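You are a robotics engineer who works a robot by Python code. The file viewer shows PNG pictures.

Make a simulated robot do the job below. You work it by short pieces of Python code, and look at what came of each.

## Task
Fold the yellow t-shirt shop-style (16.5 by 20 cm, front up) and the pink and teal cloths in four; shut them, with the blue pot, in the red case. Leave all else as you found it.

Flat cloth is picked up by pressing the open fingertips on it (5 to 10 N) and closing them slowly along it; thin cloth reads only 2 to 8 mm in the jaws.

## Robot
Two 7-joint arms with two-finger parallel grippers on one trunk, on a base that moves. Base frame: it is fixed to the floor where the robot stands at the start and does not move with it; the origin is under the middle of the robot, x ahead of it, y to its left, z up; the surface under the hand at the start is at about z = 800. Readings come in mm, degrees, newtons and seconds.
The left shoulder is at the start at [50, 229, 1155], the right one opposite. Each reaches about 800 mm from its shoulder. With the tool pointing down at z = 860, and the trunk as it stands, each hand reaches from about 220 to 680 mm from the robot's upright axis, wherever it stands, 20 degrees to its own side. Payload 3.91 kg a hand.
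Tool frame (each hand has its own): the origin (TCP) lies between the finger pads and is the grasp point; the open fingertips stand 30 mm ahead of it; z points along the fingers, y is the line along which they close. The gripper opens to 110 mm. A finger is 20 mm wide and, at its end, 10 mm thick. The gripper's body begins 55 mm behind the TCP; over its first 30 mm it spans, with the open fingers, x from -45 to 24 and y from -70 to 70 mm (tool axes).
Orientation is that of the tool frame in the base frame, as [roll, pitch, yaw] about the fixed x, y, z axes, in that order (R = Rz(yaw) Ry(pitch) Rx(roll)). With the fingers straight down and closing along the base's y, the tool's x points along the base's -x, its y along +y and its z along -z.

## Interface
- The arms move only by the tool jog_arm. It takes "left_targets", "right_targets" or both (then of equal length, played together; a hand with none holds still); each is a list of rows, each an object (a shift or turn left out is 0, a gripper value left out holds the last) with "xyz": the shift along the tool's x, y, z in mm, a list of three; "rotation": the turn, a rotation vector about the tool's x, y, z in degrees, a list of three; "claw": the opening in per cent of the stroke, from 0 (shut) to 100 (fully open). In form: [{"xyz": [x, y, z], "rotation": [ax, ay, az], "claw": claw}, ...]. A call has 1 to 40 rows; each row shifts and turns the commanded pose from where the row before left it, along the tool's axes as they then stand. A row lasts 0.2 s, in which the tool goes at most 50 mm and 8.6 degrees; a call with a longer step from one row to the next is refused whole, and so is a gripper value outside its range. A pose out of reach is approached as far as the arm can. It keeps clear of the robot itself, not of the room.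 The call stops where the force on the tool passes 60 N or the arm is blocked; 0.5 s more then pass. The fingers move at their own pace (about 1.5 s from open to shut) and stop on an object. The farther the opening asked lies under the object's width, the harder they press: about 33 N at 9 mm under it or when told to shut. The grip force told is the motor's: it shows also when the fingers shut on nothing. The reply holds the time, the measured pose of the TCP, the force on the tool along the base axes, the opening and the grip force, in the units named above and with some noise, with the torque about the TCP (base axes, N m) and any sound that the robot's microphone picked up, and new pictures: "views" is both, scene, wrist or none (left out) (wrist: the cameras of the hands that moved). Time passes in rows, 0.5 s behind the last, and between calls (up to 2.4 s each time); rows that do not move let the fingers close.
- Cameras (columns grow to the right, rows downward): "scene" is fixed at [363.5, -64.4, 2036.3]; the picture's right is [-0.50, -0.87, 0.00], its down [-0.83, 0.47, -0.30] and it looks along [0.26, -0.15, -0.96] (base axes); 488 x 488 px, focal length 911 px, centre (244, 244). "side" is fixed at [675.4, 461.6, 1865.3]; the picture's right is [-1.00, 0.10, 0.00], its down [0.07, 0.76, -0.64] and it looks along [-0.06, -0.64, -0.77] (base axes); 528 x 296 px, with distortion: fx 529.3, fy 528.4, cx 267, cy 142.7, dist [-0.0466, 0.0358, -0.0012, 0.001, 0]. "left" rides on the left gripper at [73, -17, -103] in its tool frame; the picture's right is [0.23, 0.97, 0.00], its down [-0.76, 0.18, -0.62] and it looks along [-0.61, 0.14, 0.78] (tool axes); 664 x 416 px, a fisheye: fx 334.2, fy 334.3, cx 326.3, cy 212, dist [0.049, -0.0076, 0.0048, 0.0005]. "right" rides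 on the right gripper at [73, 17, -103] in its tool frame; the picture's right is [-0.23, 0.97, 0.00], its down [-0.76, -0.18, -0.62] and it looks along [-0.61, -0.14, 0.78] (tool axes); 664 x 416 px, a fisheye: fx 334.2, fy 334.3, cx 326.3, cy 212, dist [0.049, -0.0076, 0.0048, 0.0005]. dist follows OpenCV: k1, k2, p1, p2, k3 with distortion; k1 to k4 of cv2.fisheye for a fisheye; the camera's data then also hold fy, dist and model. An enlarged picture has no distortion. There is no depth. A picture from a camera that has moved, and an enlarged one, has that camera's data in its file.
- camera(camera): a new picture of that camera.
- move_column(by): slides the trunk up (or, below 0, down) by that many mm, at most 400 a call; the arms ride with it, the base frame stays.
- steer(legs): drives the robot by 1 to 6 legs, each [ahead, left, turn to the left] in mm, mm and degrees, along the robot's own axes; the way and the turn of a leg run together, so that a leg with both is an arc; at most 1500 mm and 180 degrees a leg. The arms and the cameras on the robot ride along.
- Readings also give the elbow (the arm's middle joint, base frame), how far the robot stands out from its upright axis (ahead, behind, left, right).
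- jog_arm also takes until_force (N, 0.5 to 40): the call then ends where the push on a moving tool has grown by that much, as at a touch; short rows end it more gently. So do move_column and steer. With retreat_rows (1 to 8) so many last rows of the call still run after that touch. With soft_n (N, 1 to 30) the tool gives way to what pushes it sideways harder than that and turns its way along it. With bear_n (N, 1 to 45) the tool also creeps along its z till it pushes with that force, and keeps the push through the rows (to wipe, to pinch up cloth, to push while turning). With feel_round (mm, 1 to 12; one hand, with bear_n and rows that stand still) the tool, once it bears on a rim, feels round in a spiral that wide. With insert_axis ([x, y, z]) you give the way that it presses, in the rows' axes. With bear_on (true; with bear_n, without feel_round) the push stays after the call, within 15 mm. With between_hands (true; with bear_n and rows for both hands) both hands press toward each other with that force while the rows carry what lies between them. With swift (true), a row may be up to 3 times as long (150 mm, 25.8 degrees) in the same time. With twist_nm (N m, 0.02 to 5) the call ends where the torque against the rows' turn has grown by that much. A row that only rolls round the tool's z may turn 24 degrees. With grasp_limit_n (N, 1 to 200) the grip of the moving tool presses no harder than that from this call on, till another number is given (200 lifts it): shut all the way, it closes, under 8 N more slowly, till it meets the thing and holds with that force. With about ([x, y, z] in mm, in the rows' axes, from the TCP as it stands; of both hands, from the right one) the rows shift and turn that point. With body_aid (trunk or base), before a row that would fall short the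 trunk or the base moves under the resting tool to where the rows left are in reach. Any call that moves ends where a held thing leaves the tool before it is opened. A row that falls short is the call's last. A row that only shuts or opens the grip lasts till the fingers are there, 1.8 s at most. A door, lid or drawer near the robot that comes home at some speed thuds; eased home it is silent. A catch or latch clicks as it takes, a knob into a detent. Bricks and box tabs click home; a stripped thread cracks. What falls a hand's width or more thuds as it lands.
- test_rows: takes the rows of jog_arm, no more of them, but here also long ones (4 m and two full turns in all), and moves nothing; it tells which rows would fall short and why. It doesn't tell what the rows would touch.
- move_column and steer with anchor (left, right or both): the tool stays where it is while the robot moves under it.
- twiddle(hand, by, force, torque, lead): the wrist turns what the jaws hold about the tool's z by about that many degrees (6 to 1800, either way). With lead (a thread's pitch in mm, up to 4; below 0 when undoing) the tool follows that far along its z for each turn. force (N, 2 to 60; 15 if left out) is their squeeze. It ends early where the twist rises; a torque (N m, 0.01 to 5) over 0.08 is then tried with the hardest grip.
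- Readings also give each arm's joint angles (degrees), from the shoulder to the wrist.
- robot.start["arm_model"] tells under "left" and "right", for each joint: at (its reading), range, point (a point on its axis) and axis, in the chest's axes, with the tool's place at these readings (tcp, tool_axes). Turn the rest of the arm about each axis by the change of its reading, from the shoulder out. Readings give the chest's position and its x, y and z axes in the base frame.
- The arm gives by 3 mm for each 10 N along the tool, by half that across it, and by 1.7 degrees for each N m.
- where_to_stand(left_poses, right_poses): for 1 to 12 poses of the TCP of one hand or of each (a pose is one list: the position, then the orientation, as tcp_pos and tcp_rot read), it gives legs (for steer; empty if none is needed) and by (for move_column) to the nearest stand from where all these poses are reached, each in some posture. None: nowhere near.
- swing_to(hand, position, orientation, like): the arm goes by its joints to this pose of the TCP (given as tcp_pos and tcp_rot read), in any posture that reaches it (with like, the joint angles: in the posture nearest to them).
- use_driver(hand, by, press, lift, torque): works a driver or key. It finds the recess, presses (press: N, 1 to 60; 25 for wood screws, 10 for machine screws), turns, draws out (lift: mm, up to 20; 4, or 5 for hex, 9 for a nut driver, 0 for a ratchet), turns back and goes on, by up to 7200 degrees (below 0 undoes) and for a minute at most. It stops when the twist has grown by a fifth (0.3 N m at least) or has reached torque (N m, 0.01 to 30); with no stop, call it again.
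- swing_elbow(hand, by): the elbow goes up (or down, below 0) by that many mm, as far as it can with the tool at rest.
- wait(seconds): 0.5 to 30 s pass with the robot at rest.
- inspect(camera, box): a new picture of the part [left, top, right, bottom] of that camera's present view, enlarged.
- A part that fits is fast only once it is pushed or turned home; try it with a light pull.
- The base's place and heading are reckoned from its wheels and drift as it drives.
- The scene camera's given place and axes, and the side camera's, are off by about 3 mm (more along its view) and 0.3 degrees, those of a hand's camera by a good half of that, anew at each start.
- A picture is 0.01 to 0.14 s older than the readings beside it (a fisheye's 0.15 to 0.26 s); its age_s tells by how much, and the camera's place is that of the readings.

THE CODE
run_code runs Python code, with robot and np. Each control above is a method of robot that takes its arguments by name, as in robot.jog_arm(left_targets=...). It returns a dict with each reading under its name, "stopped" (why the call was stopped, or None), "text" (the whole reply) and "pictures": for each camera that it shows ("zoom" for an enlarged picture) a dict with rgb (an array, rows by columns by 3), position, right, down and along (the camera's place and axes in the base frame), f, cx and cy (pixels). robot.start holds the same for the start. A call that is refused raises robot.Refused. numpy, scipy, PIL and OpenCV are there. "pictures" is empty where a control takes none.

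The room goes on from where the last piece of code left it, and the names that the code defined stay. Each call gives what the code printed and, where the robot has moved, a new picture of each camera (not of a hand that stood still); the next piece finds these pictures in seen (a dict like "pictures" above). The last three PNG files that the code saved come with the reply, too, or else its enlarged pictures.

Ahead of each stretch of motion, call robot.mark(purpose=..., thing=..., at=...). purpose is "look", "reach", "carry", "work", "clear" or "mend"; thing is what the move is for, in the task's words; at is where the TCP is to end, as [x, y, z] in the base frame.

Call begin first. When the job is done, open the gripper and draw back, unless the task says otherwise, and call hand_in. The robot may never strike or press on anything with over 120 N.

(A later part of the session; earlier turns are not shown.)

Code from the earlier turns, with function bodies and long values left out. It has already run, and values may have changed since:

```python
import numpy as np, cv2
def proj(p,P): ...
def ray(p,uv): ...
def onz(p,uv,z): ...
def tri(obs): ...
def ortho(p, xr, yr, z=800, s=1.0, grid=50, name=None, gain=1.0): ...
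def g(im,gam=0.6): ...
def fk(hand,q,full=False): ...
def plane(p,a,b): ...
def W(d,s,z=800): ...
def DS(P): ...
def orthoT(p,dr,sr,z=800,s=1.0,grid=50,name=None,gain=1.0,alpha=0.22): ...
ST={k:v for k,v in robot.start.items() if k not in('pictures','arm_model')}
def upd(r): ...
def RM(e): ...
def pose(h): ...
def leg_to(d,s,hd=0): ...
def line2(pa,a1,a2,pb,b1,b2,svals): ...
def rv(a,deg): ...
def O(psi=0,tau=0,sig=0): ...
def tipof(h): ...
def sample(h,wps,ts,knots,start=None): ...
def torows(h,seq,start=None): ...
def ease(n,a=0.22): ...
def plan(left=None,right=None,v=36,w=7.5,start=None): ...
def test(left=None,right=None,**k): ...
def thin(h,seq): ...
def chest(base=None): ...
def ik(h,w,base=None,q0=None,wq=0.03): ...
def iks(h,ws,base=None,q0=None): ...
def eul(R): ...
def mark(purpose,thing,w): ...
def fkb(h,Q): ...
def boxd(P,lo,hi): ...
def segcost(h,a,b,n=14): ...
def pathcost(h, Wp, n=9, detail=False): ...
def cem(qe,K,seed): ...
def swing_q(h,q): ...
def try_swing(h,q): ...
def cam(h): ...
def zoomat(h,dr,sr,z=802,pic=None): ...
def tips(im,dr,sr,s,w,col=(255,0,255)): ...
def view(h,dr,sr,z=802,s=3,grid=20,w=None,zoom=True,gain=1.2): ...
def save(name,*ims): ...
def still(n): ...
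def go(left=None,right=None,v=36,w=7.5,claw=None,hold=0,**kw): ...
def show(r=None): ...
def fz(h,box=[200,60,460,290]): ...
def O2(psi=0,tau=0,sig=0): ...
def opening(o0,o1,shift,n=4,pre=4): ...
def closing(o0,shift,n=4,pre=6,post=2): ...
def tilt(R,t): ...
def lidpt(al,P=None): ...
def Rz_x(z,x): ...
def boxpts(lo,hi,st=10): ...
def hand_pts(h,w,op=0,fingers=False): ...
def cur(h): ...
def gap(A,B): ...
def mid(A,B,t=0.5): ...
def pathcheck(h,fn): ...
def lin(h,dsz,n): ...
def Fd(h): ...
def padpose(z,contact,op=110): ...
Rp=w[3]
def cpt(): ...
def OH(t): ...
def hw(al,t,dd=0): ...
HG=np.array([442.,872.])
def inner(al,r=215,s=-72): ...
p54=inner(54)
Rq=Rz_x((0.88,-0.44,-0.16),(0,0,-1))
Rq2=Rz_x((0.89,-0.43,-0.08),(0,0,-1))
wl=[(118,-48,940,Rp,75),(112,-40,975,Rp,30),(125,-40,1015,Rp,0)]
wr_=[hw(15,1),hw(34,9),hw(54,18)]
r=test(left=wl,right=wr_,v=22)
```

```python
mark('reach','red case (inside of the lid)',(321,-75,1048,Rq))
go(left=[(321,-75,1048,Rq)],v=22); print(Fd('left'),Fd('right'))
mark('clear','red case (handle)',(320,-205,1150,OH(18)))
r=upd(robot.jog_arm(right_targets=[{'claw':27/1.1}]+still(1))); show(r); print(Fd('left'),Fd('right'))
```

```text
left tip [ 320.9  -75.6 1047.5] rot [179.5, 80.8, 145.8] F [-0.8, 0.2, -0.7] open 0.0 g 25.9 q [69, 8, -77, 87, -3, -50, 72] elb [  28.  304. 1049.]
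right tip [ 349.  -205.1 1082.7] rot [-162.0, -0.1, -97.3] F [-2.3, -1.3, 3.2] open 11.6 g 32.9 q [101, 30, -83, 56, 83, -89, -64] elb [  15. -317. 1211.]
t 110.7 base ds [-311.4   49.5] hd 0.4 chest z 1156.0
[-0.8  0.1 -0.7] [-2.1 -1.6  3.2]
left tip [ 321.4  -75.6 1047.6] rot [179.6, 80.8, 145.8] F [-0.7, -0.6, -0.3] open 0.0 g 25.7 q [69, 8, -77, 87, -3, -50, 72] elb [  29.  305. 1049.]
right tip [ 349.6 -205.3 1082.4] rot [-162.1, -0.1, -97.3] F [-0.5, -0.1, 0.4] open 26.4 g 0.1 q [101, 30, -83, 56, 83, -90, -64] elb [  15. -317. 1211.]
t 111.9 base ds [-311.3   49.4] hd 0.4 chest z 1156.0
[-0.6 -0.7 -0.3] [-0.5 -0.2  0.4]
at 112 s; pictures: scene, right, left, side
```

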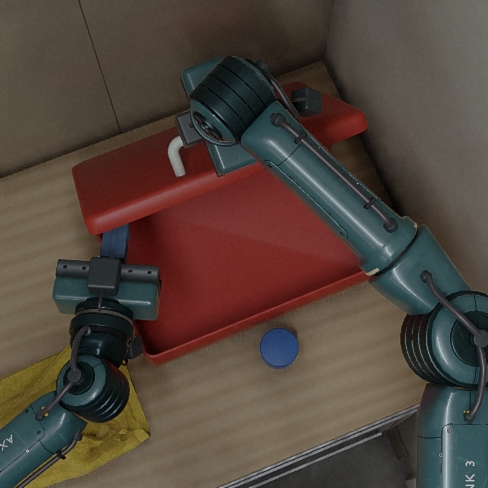

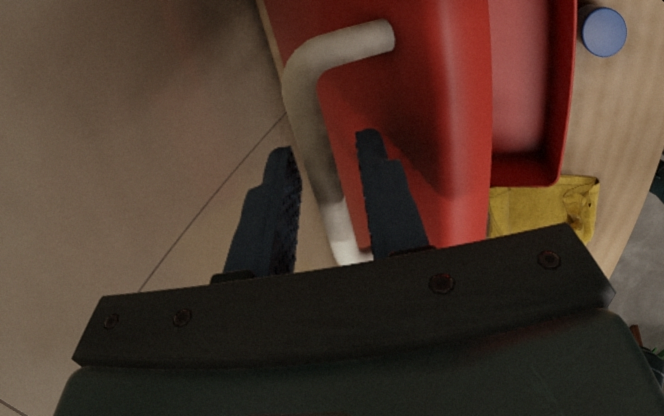

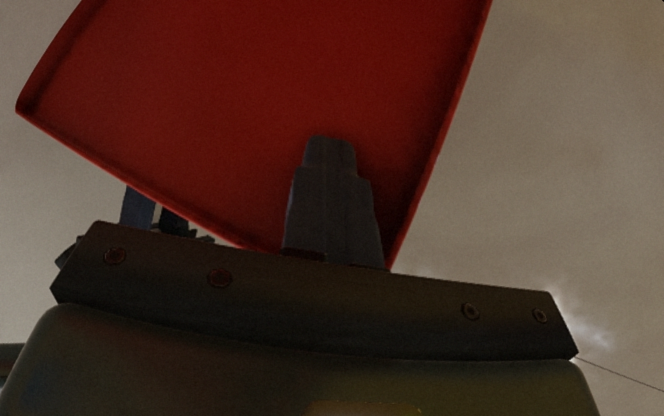

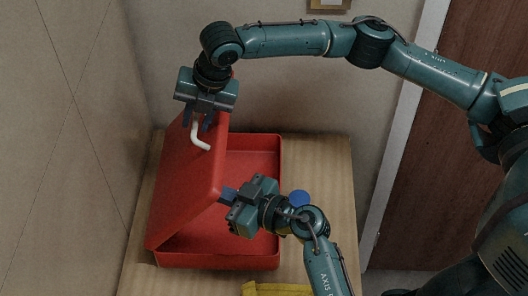

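```python
def inn(al,R): p=inner(al); return (p[0]-8,-75,p[2]-8*np.cos(np.radians(al))/0.59*0.6,R)
wr_=[(328,-205,1150,OH(18)),(270,-195,1185,OH(12),38)]
go(right=wr_[:1],v=30)
wl=[inn(66,Rq),inn(80,mid(Rq,Rq2)),inn(92,Rq2)]
print([np.round(x[:3]) for x in wl]); r=test(left=wl,right=[(200,-150,1160,OH(5),38)],v=13)
if 'every row' in r['text']:
    mark('work','red case (push the lid upright)',wl[-1])
    go(left=wl,right=[(200,-150,1160,OH(5),38)],v=13,hold=2); print(Fd('left'))
```

```text
left tip [ 321.4  -75.3 1047.5] rot [179.6, 80.8, 145.9] F [-0.8, -0.4, -0.4] open 0.0 g 26.2 q [69, 8, -77, 87, -3, -50, 72] elb [  28.  305. 1049.]
right tip [ 327.5 -204.7 1145.8] rot [-161.8, 0.4, -96.8] F [-0.4, 0.1, 0.1] open 26.4 g 0.0 q [106, 30, -80, 57, 84, -96, -64] elb [   6. -320. 1237.]
t 113.6 base ds [-311.3   49.4] hd 0.4 chest z 1156.0
[array([ 364.,  -75., 1073.]), array([ 415.,  -75., 1086.]), array([ 460.,  -75., 1086.])]
15 rows: every row is in reach
left tip [ 460.6  -76.5 1086.6] rot [-179.1, 85.3, 147.9] F [0.1, 0.1, 0.3] open 0.0 g 25.5 q [78, -8, -74, 40, -1, -20, 70] elb [  38.  219. 1100.]
right tip [ 199.8 -151.  1160.5] rot [-174.9, -0.1, -97.1] F [-0.7, 0.0, 0.1] open 37.6 g 0.2 q [117, 36, -91, 80, 106, -106, -44] elb [ -24. -344. 1276.]
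t 117.3 base ds [-311.3   49.4] hd 0.4 chest z 1155.4
[0.1 0.1 0.3]
at 117 s; pictures: scene, right, left, side
```

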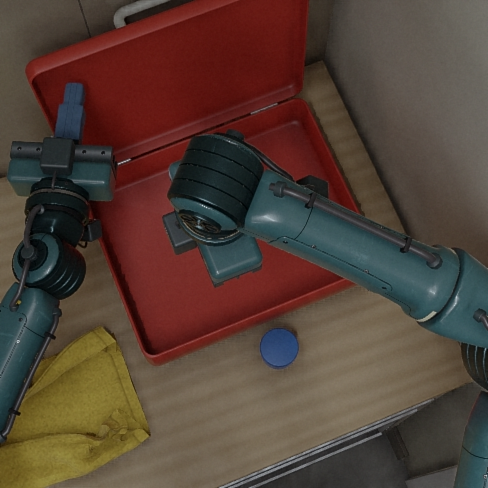

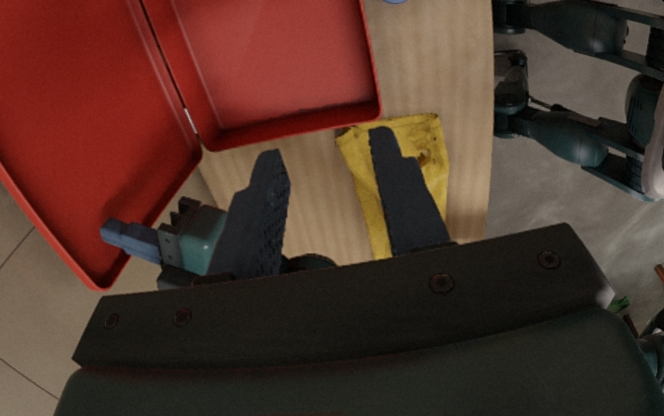

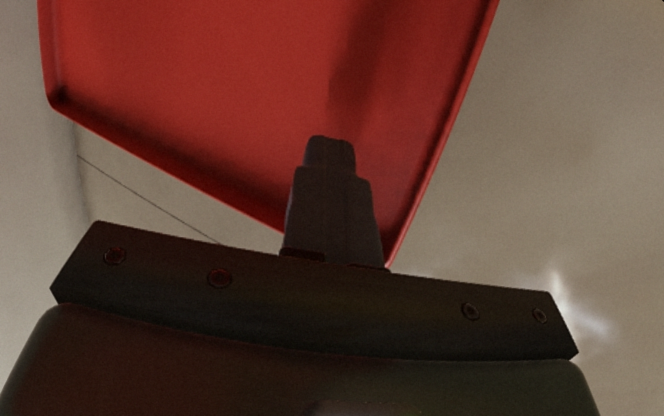

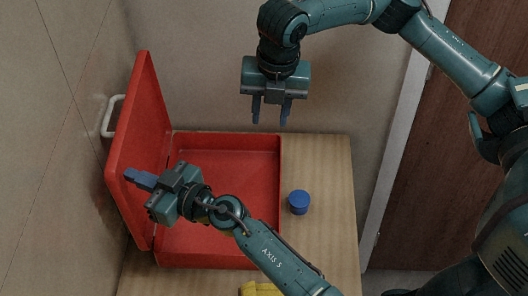

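```python
def OL(t=5,sig=0): return O(-180,t,sig)
def OR_(t=18,sig=0): return O(0,t,sig)
wl=[(340,-45,1050,mid(Rq2,O2(-40,45),.55),20),(270,20,990,O2(-70,20),44),(250,35,935,O2(-135,-3)),(240,27,875,OL())]
wr_=[(170,-140,1100,O(70,10),44),(130,-90,1030,O(45,15)),(110,-30,950,O(18,18)),(100,25,875,OR_())]
test(left=wl,right=wr_)
def paircheck():
    out=[]
    for (p,R,o),(p2,R2,o2) in zip(plan.seqs['left'],plan.seqs['right']):
        A=hand_pts('left',(*DS(p+30*R[:,2]),R),o or ST['left_opening'],True); B=hand_pts('right',(*DS(p2+30*R2[:,2]),R2),o2 or ST['right_opening'],True); C=np.vstack([A,B])
        out.append([gap(A,B),boxd(C,(176,-375,800),(446,-28,872)).min(),boxd(C,(442,-375,870),(530,-28,1145)).min(),C[:,2].min()-800,C[:,1].min()+450])
    return np.round(out)
print(paircheck().min(0))
QL=np.array([80,15,-95,60,95,-80,-130.]); QR=np.array([78,30,-100,110,70,-75,80.])
iks('left',[(240,27,803,OL()),(240,98,918,OL(5,-5))],q0=QL); iks('right',[(105,25,803,OR_()),(105,98,918,OR_(18,-5))],q0=QR)
iks('left',[(240,376,828,OL(5,-20)),(240,245,815,OL())],base=(-312,284,0),q0=QL); iks('right',[(105,376,828,OR_(18,-20)),(105,245,815,OR_())],base=(-312,284,0),q0=QR)
```

```text
33 rows: every row is in reach
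[ 66.  21.   0.  72. 199.]
left [240  27 803] err 0.0 [80, 0, -101, 55, 83, -73, -123] elb [  43.  257. 1098.]
left [240  98 918] err 0.0 [90, 18, -93, 75, 89, -80, -124] elb [  39.  356. 1153.]
right [105  25 803] err 0.0 [76, 20, -103, 109, 54, -79, 96] elb [  29. -268. 1080.]
right [105  98 918] err 0.0 [90, 4, -95, 100, 72, -92, 98] elb [  51. -182. 1153.]
left [240 376 828] err 0.0 [76, 31, -90, 77, 91, -62, -137] elb [   7.  654. 1089.]
left [240 245 815] err 0.0 [81, -3, -100, 52, 84, -74, -123] elb [  42.  477. 1103.]
right [105 376 828] err 0.0 [80, -16, -105, 72, 67, -97, 95] elb [  25.  160. 1099.]
right [105 245 815] err 0.0 [78, 23, -102, 111, 55, -80, 95] elb [  23.  -48. 1089.]
at 117 s; pictures: scene, side
```

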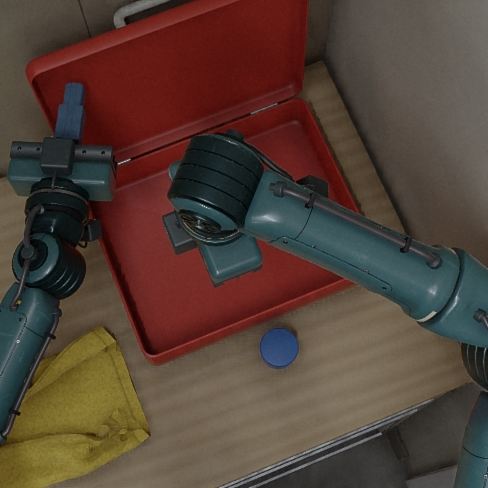

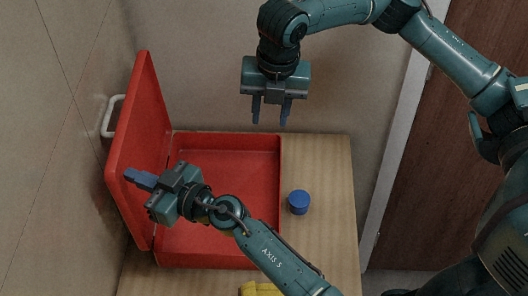

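```python
mark('reach','yellow t-shirt (hem corners)',wr_[-1])
go(left=wl,right=wr_)
a=view('left',(150,290),(-40,110),805,s=4.2,grid=10,w=(240,27,803,OL(),44))
b=view('right',(50,190),(-40,110),805,s=4.2,grid=10,w=(103,25,803,OR_(),44))
save('a.png',a,b)
```

```text
left tip [240.1  27.6 874.9] rot [-179.8, -5.1, -6.9] F [0.0, -0.2, 0.4] open 44.2 g 0.2 q [87, 2, -98, 61, 88, -79, -121] elb [  49.  269. 1139.]
right tip [ 99.   24.3 875.2] rot [-179.8, 18.0, 173.4] F [-0.4, 0.0, -0.1] open 44.6 g 0.1 q [92, 20, -106, 115, 67, -78, 100] elb [  40. -265. 1163.]
t 124.4 base ds [-311.3   49.4] hd 0.4 chest z 1156.2
at 124 s; pictures: scene, right, left, side, a.png
```

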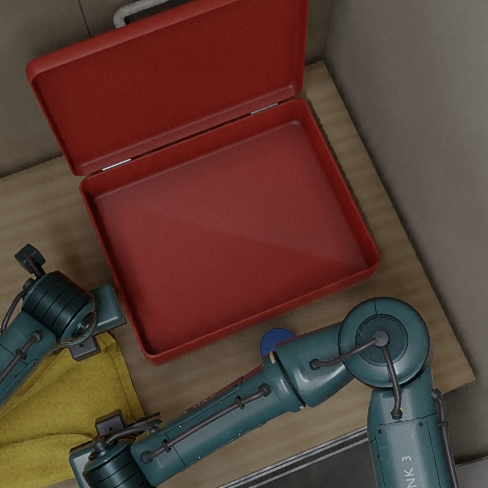

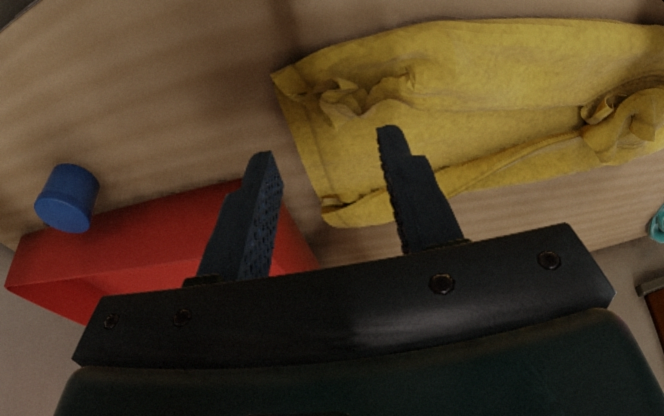

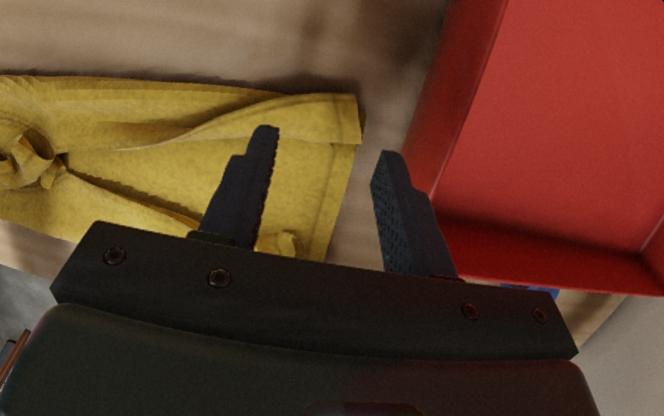

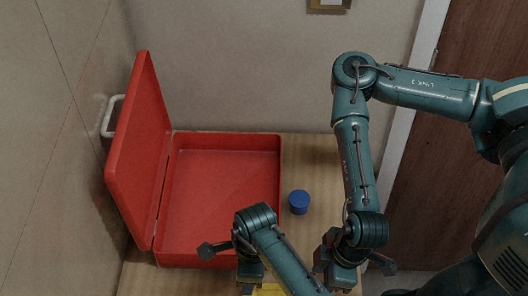

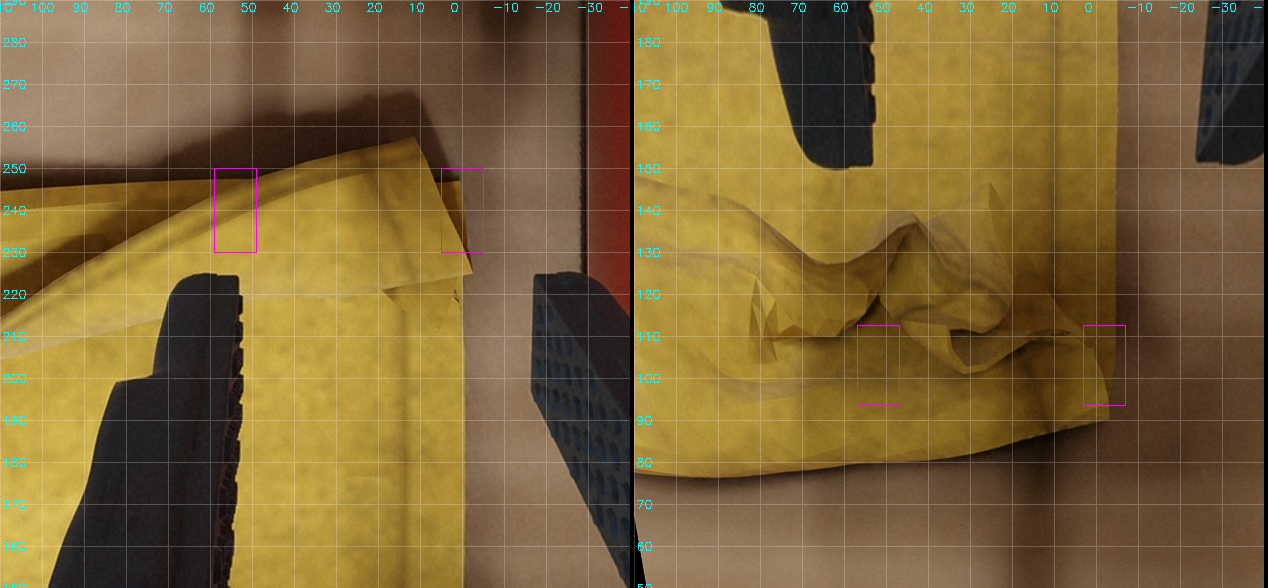

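```python
def closing(o0,sg,o1=13,pre=6,step=4.5,k=0.47):
    n=int(round((o0-o1)/step)); st=(o0-o1)/n
    return still(pre)+[{'xyz':[0,float(sg*k*st),0],'claw':float((o0-st*(i+1))/1.1)} for i in range(n)]+[{'claw':0}]+still(1)
mark('work','yellow t-shirt (pinch up the hem corners)',(106,44,808,OR_()))
go(left=[(237,33,817,OL())],right=[(103,30,819,OR_())],v=20)
r=upd(robot.jog_arm(left_targets=closing(44,-1,17),right_targets=closing(44,1,17),bear_n=9)); show(r)
save('a.png',fz('left'),g(fz('right'),.85))
```

```text
left tip [236.6  33.2 817. ] rot [-179.8, -5.1, -6.9] F [-0.2, 0.0, 0.4] open 44.2 g 0.2 q [82, 2, -101, 59, 84, -74, -121] elb [  44.  269. 1107.]
right tip [102.9  29.7 819.8] rot [-179.8, 18.0, 172.9] F [-0.5, 0.2, 0.4] open 44.6 g 0.1 q [87, 17, -111, 110, 61, -74, 101] elb [  42. -253. 1131.]
t 126.3 base ds [-311.3   49.4] hd 0.4 chest z 1155.7
left tip [238.   44.  803.3] rot [179.9, -5.3, -7.0] F [-0.9, -0.2, 9.3] open 4.3 g 32.9 q [80, 3, -101, 59, 83, -72, -122] elb [  44.  276. 1099.]
right tip [108.8  42.7 806.3] rot [-179.9, 18.0, 172.8] F [-0.9, -1.7, 10.3] open 4.6 g 32.6 q [84, 15, -111, 106, 60, -73, 100] elb [  43. -238. 1119.]
t 129.8 base ds [-311.5   49.5] hd 0.4 chest z 1155.6
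at 130 s; pictures: scene, right, left, side, a.png
```

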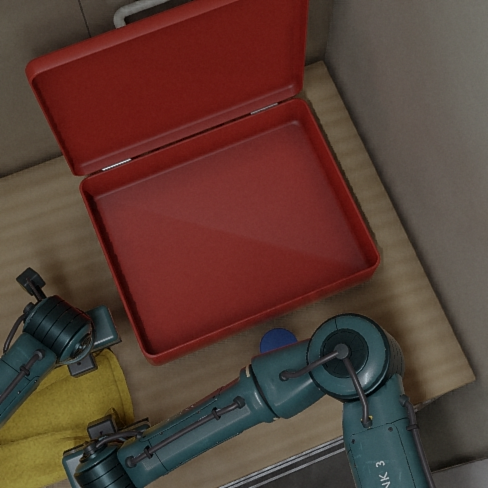

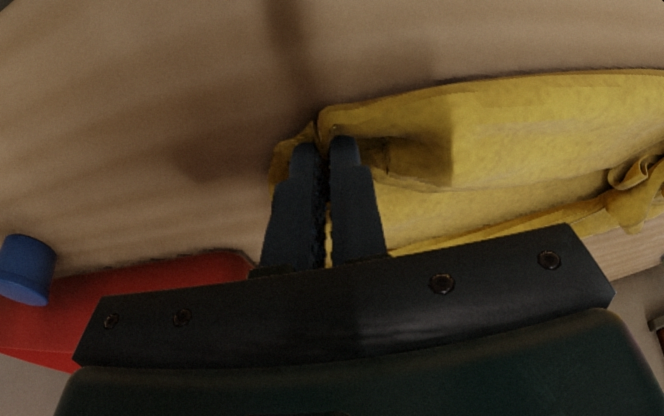

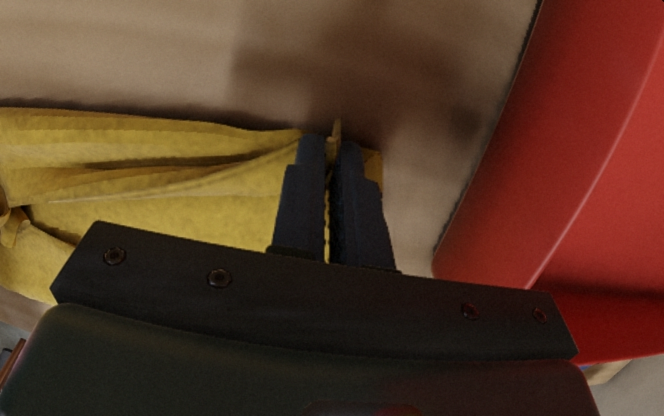

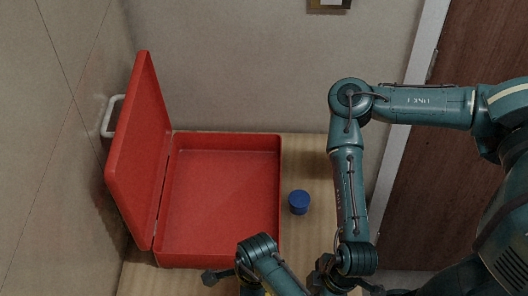

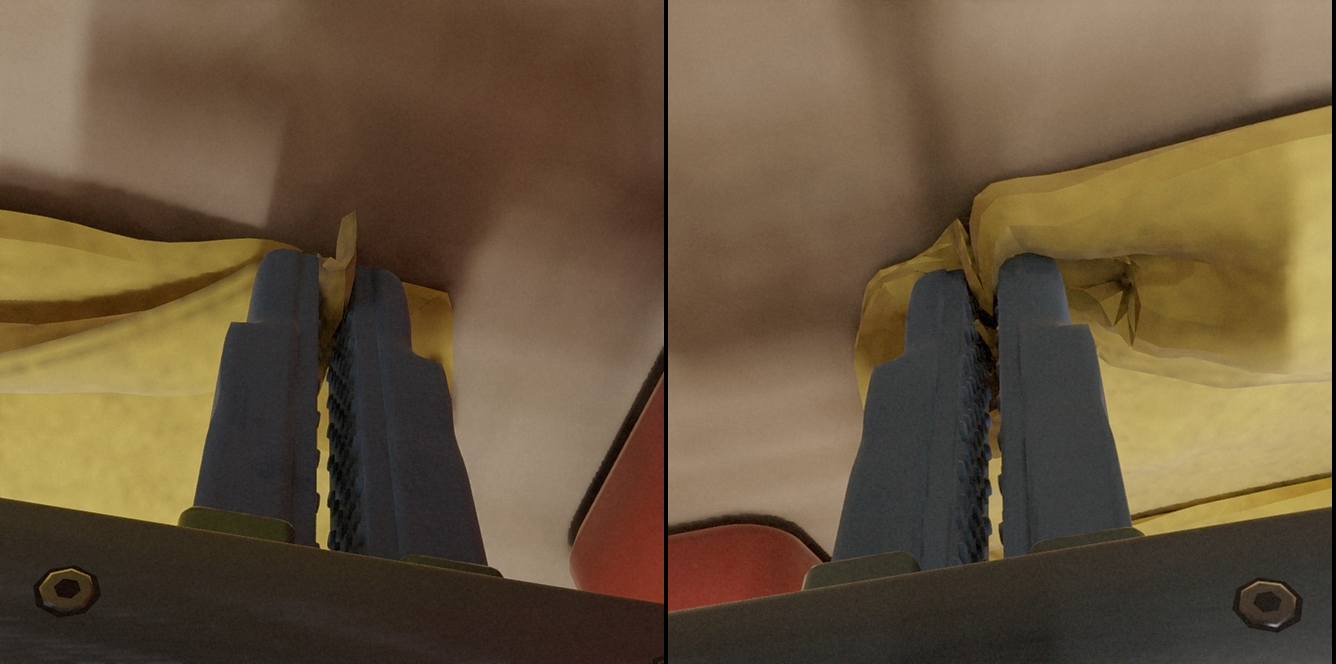

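```python
mark('work','yellow t-shirt (fold the hem up to the shoulders)',(108,376,828,OR_(18,-20)))
go(left=[(239,58,858,OL(5,-2))],right=[(107,57,860,OR_(18,-2))],v=16)
z1=robot.inspect(camera='scene',box=[0,320,168,488])['pictures']['zoom']
save('a.png',fz('left',[130,0,530,330]),g(fz('right',[130,0,530,330]),.85)); save('b.png',g(z1['rgb'],.7))
```

```text
left tip [239.6  59.7 853.8] rot [178.2, -4.6, -6.9] F [-0.4, -0.1, 0.0] open 4.3 g 32.8 q [84, 8, -97, 66, 85, -77, -122] elb [  46.  305. 1122.]
right tip [106.2  56.8 855.1] rot [-178.3, 17.8, 172.9] F [-0.2, 0.0, 0.1] open 4.3 g 33.1 q [89, 12, -106, 107, 66, -79, 100] elb [  48. -227. 1143.]
t 131.9 base ds [-311.3   49.4] hd 0.4 chest z 1155.5
at 132 s; pictures: scene, right, left, side, a.png, b.png
```

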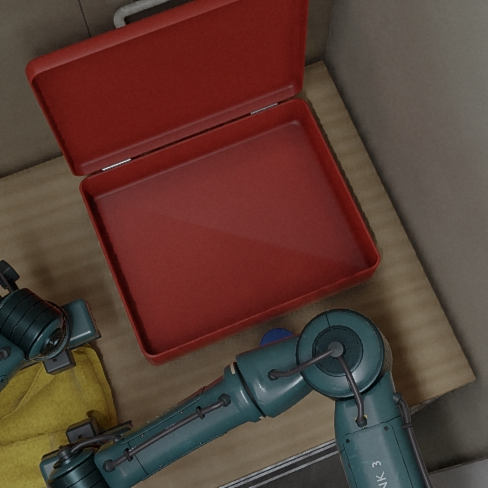

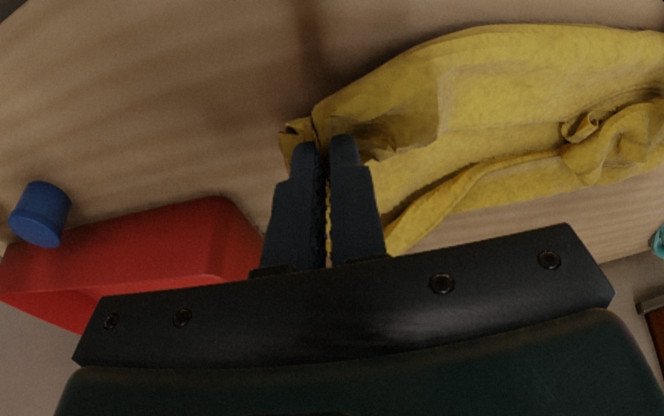

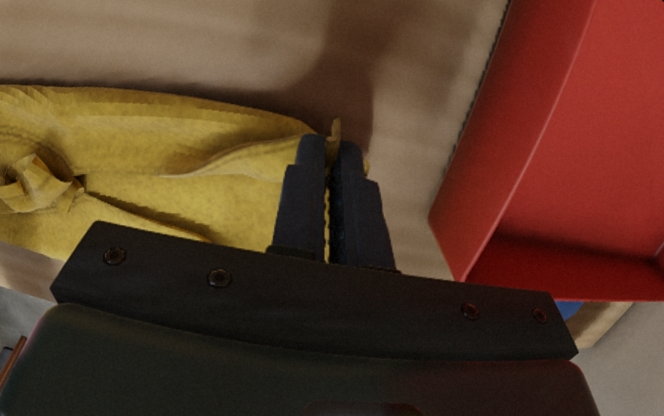

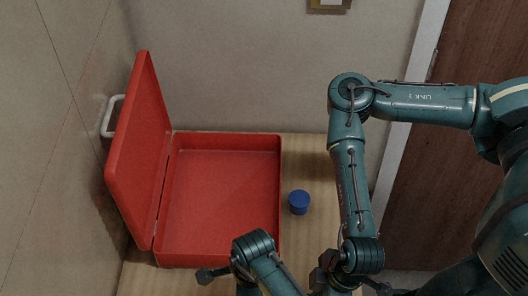

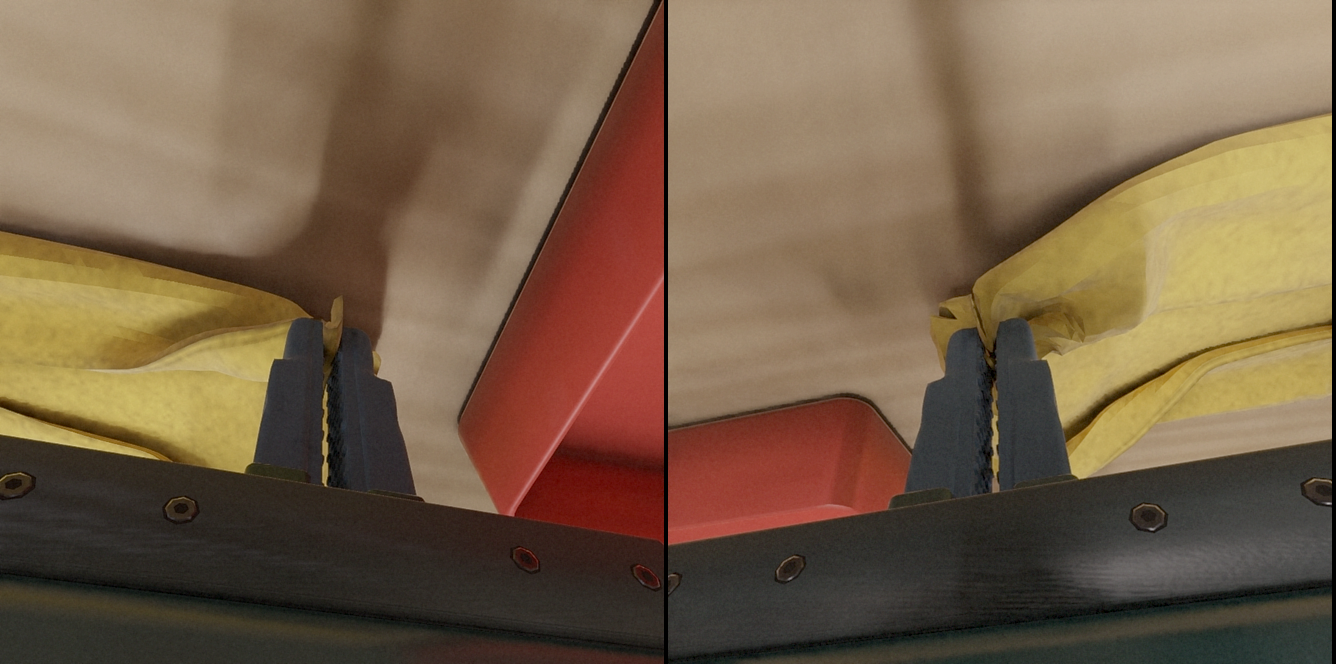

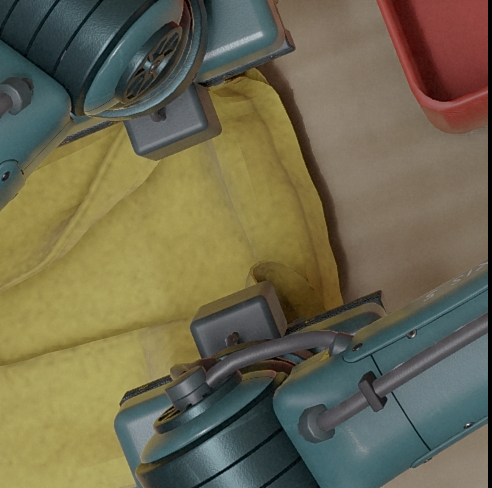

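```python
go(left=[(238,100,912,OL(5,-6))],right=[(106,99,913,OR_(18,-6))],v=18)
b=DS(ST['robot x, y, heading'][:2])
r=upd(robot.steer(legs=[leg_to(-314,b[1]+235,0.4)])); show(r)
wl=[(233,362,868,OL(5,-15)),(231,372,834,OL(5,-20))]; wr_=[(104,361,869,OR_(18,-15)),(102,371,836,OR_(18,-20))]
test(left=wl,right=wr_,v=16)
```

```text
left tip [238.   99.7 911.7] rot [173.8, -4.9, -7.0] F [-0.2, -0.2, -0.1] open 4.3 g 33.1 q [89, 19, -94, 76, 90, -78, -124] elb [  37.  361. 1151.]
right tip [106.3  99.1 913. ] rot [-174.1, 17.9, 173.2] F [-0.4, 0.3, -0.1] open 4.3 g 33.3 q [94, 3, -100, 99, 76, -88, 99] elb [  51. -174. 1176.]
t 133.3 base ds [-311.3   49.4] hd 0.4 chest z 1156.5
left tip [236.  338.1 911.8] rot [173.9, -4.9, -6.9] F [-0.3, -0.1, 0.0] open 4.3 g 32.9 q [89, 19, -94, 76, 90, -78, -124] elb [  34.  600. 1151.]
right tip [103.9 337.1 912.4] rot [-174.2, 17.9, 173.3] F [-0.3, 0.0, -0.1] open 4.3 g 32.7 q [94, 3, -100, 99, 75, -88, 99] elb [  50.   65. 1175.]
t 136.1 base ds [-314.5  283.5] hd 0.5 chest z 1156.4
7 rows: every row is in reach
at 136 s; pictures: scene, right, left, side
```

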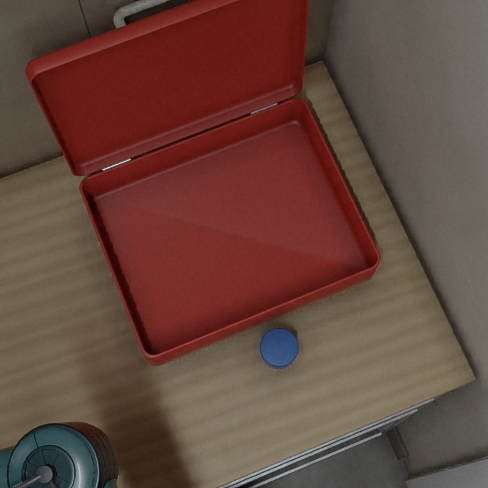

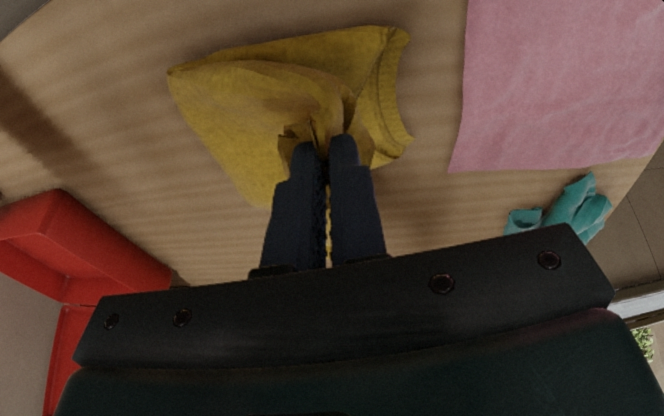

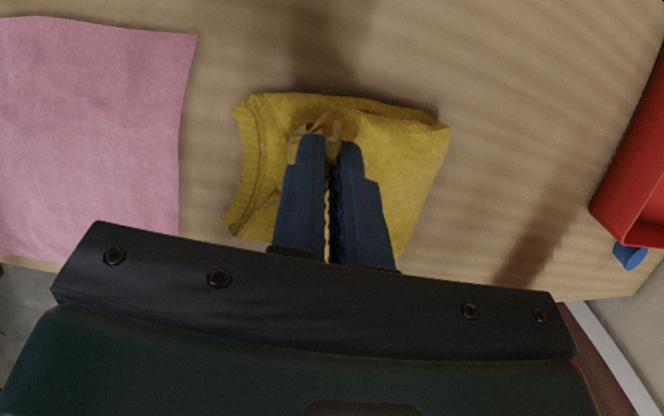

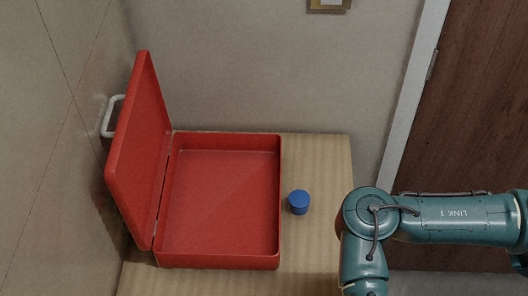

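```python
a=view('left',(50,290),(160,450),805,s=2.3)
b=view('right',(50,290),(160,450),805,s=2.3)
save('a.png',a,b)
```

```text
at 136 s; pictures: a.png
```

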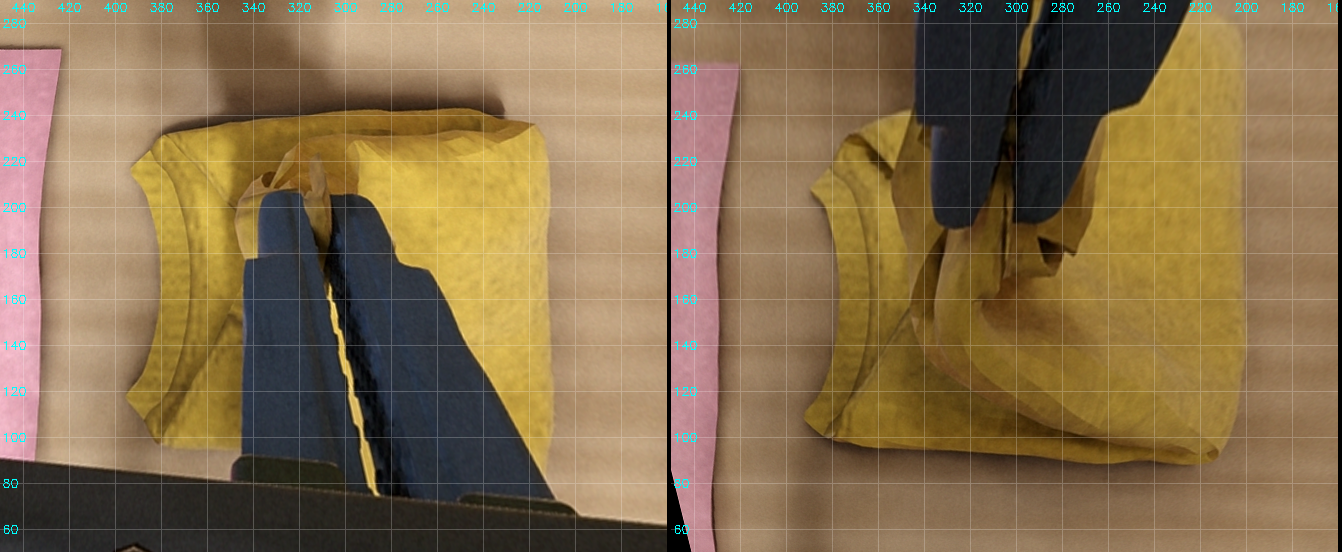

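```python
wl=[(234,360,868,OL(5,-15)),(233,369,830,OL(5,-20))]; wr_=[(101,359,869,OR_(18,-15)),(99,368,832,OR_(18,-20))]
go(left=wl,right=wr_,v=16)
save('a.png',fz('left',[130,0,530,330]),g(fz('right',[130,0,530,330]),.85))
```

```text
left tip [233.3 369.7 830.2] rot [160.0, -4.8, -6.9] F [-0.4, -0.2, 0.6] open 4.3 g 32.7 q [76, 30, -90, 78, 90, -63, -136] elb [   5.  654. 1089.]
right tip [ 99.2 368.5 832.2] rot [-160.1, 18.1, 172.9] F [-0.5, 0.2, 0.4] open 4.0 g 33.2 q [85, -15, -109, 77, 74, -93, 99] elb [  31.  159. 1125.]
t 138.1 base ds [-314.5  283.8] hd 0.5 chest z 1156.5
at 138 s; pictures: scene, right, left, side, a.png
```

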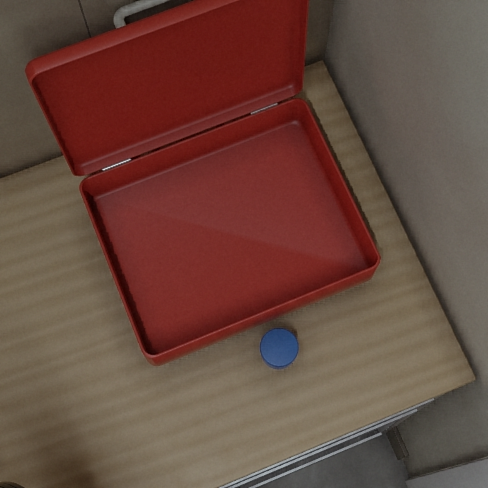

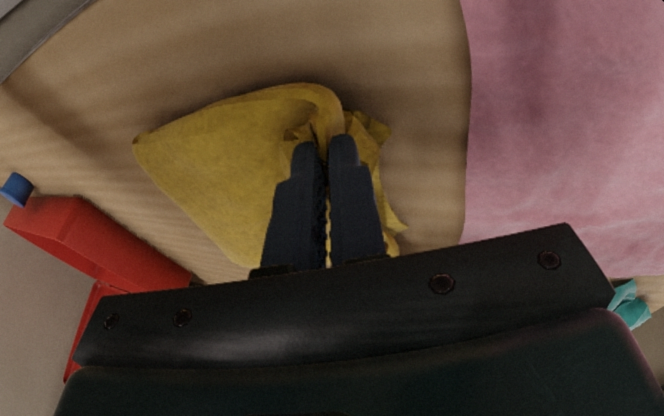

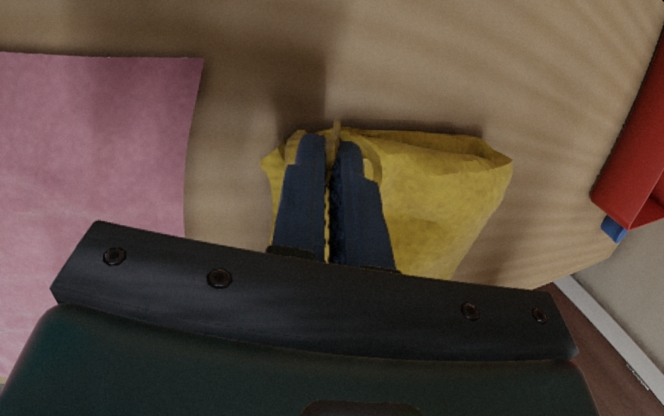

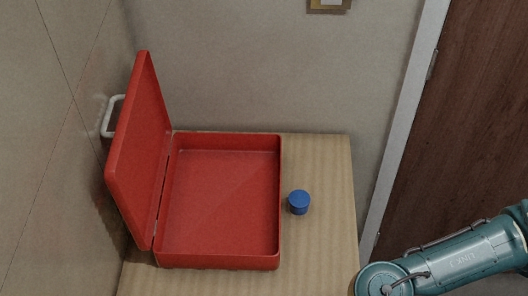

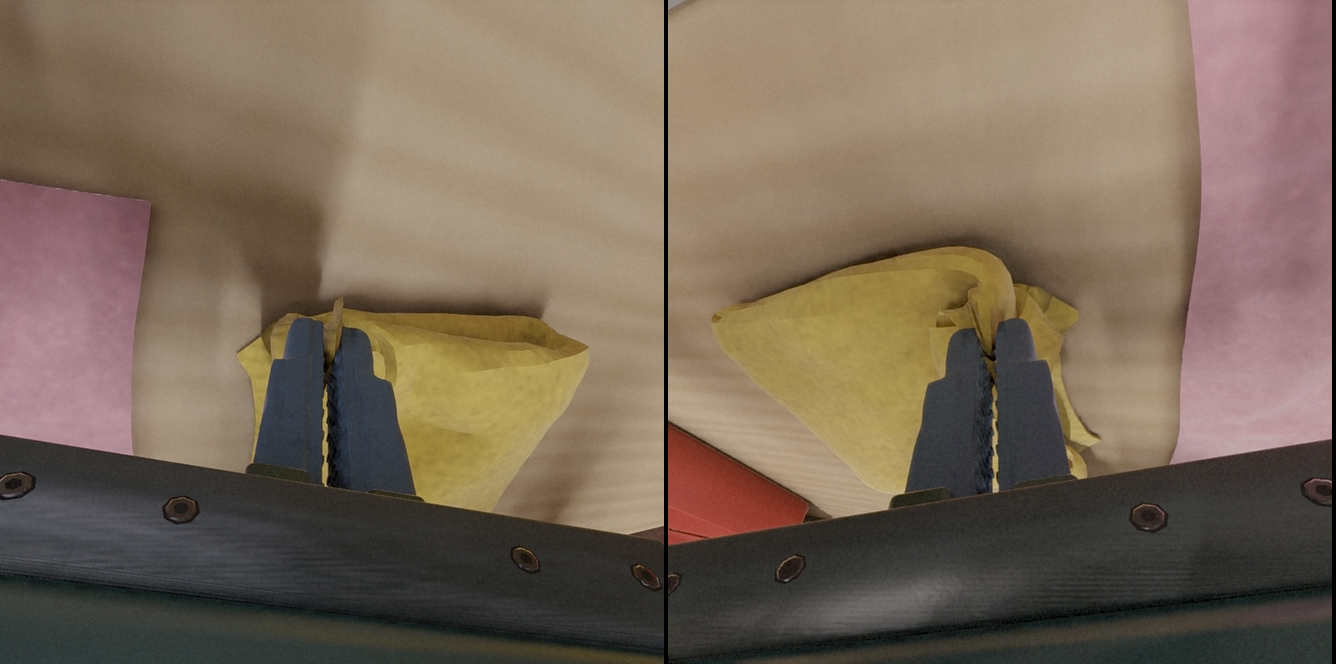

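```python
mark('clear','yellow t-shirt (let go of the hem)',(95,380,875,OR_(18,-20)))
r=upd(robot.jog_arm(left_targets=[{'claw':28/1.1}],right_targets=[{'claw':28/1.1}]))
wl=[(230,378,868,OL(5,-18)),(230,330,905,OL(5,-8),46),(231,250,895,OL(5,0))]; wr_=[(92,376,869,OR_(18,-18)),(85,328,905,OR_(18,-8),46),(88,250,895,OR_(18,0))]
r=test(left=wl,right=wr_,v=26)
mark('reach','yellow t-shirt (the crease)',wr_[-1])
go(left=wl,right=wr_,v=26)
a=view('left',(50,290),(170,430),812,s=2.5); zl=view.last
b=view('right',(50,290),(170,430),812,s=2.5); zr=view.last
save('a.png',a,b); save('b.png',g(zl['rgb'],.85),g(zr['rgb'],.8))
```

```text
9 rows: every row is in reach
left tip [230.3 249.5 894.4] rot [179.8, -5.3, -7.2] F [-0.4, -0.1, 0.4] open 46.2 g 0.1 q [88, 0, -96, 61, 87, -81, -119] elb [  45.  500. 1144.]
right tip [ 87.6 250.  895.3] rot [180.0, 18.1, 173.0] F [-0.4, 0.2, 0.1] open 46.5 g 0.0 q [92, 23, -102, 119, 68, -81, 100] elb [  33.  -44. 1164.]
t 145.8 base ds [-314.5  283.8] hd 0.5 chest z 1155.8
at 146 s; pictures: scene, right, left, side, a.png, b.png
```

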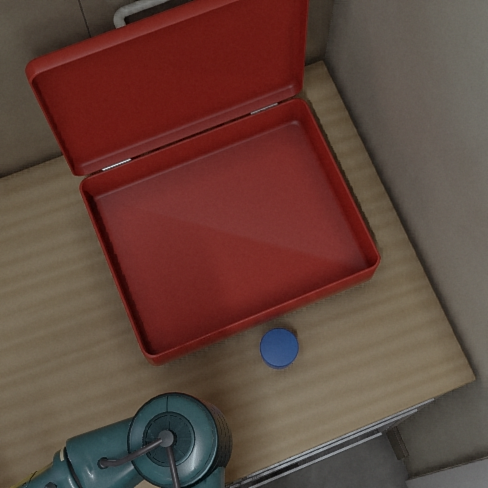

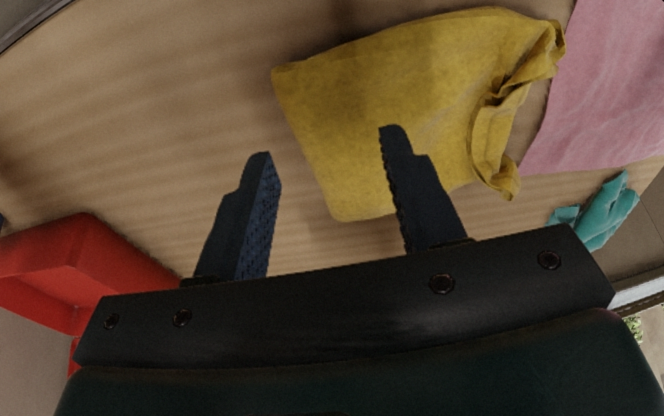

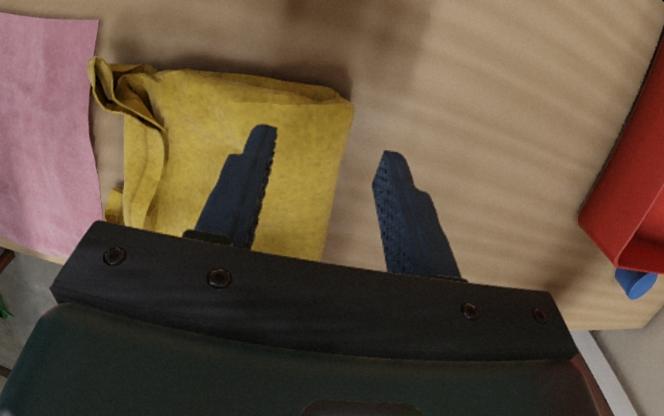

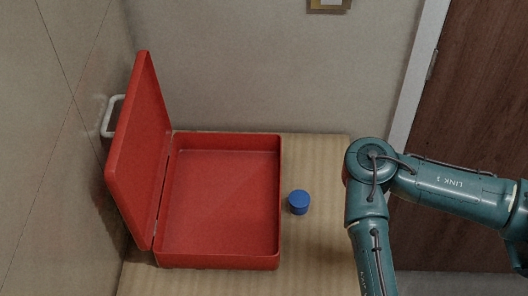

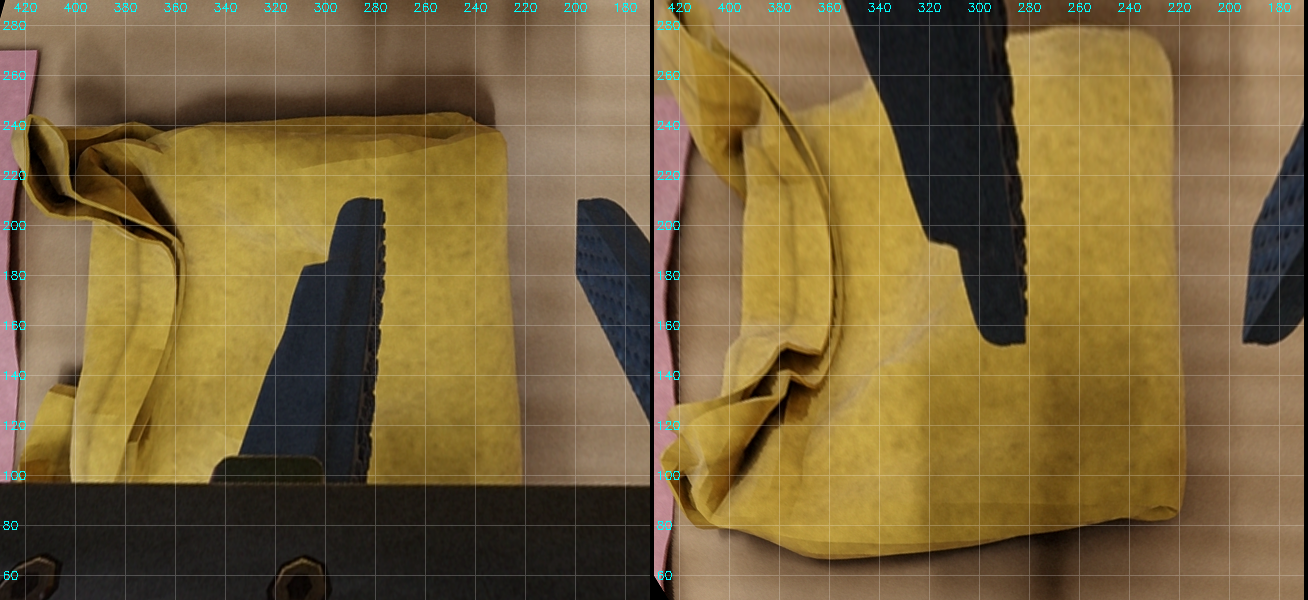

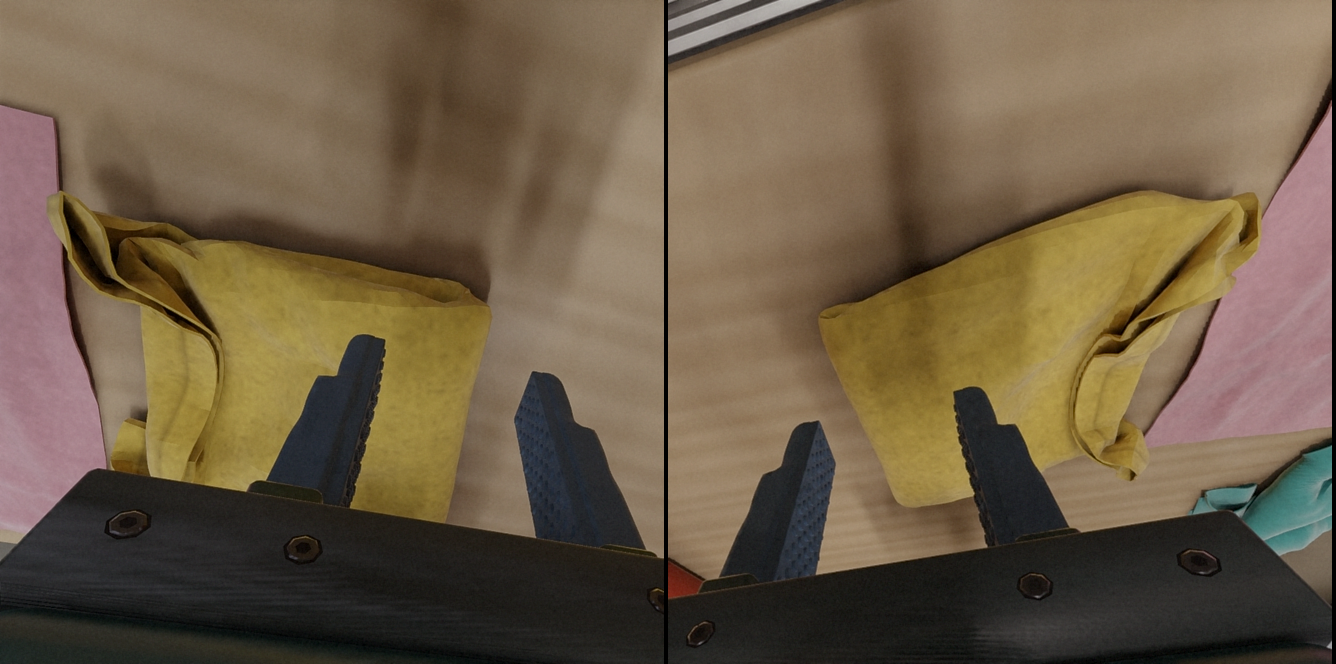

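```python
mark('reach','yellow t-shirt (the crease)',(94,239,811,OR_()))
go(left=[(227,247,850,None),(228,247,809,OL())],right=[(92,238,852,None),(94,238,812,OR_())],v=18)
save('b.png',fz('left',[130,0,530,330]),g(fz('right',[130,0,530,330]),.85))
mark('work','yellow t-shirt (pinch the crease)',(94,252,811,OR_()))
r=upd(robot.jog_arm(left_targets=closing(46,-1,19,pre=0,step=6.8),right_targets=closing(46,1,19,pre=0,step=6.8))); show(r)
save('a.png',fz('left',[130,0,530,330]),g(fz('right',[130,0,530,330]),.85))
```

```text
left tip [227.5 247.7 809.7] rot [-179.9, -4.7, -6.8] F [-0.6, -0.4, 2.1] open 46.2 g 0.1 q [80, -2, -100, 55, 83, -74, -120] elb [  39.  484. 1099.]
right tip [ 93.7 237.6 812.2] rot [180.0, 18.1, 173.0] F [-0.4, 0.1, 0.9] open 46.5 g 0.0 q [84, 23, -110, 114, 56, -74, 100] elb [  30.  -47. 1119.]
t 147.3 base ds [-314.5  283.8] hd 0.5 chest z 1156.6
left tip [227.3 259.5 810.6] rot [-179.9, -4.7, -6.7] F [-0.8, -0.5, 3.1] open 7.3 g 21.4 q [80, 0, -100, 58, 82, -74, -120] elb [  41.  498. 1100.]
right tip [ 93.9 251.1 812.8] rot [-179.8, 17.8, 173.1] F [0.2, 0.4, 2.6] open 6.9 g 22.8 q [84, 21, -109, 112, 57, -75, 100] elb [  33.  -34. 1117.]
t 149.5 base ds [-314.5  283.8] hd 0.5 chest z 1156.6
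at 150 s; pictures: scene, right, left, side, b.png, a.png
```

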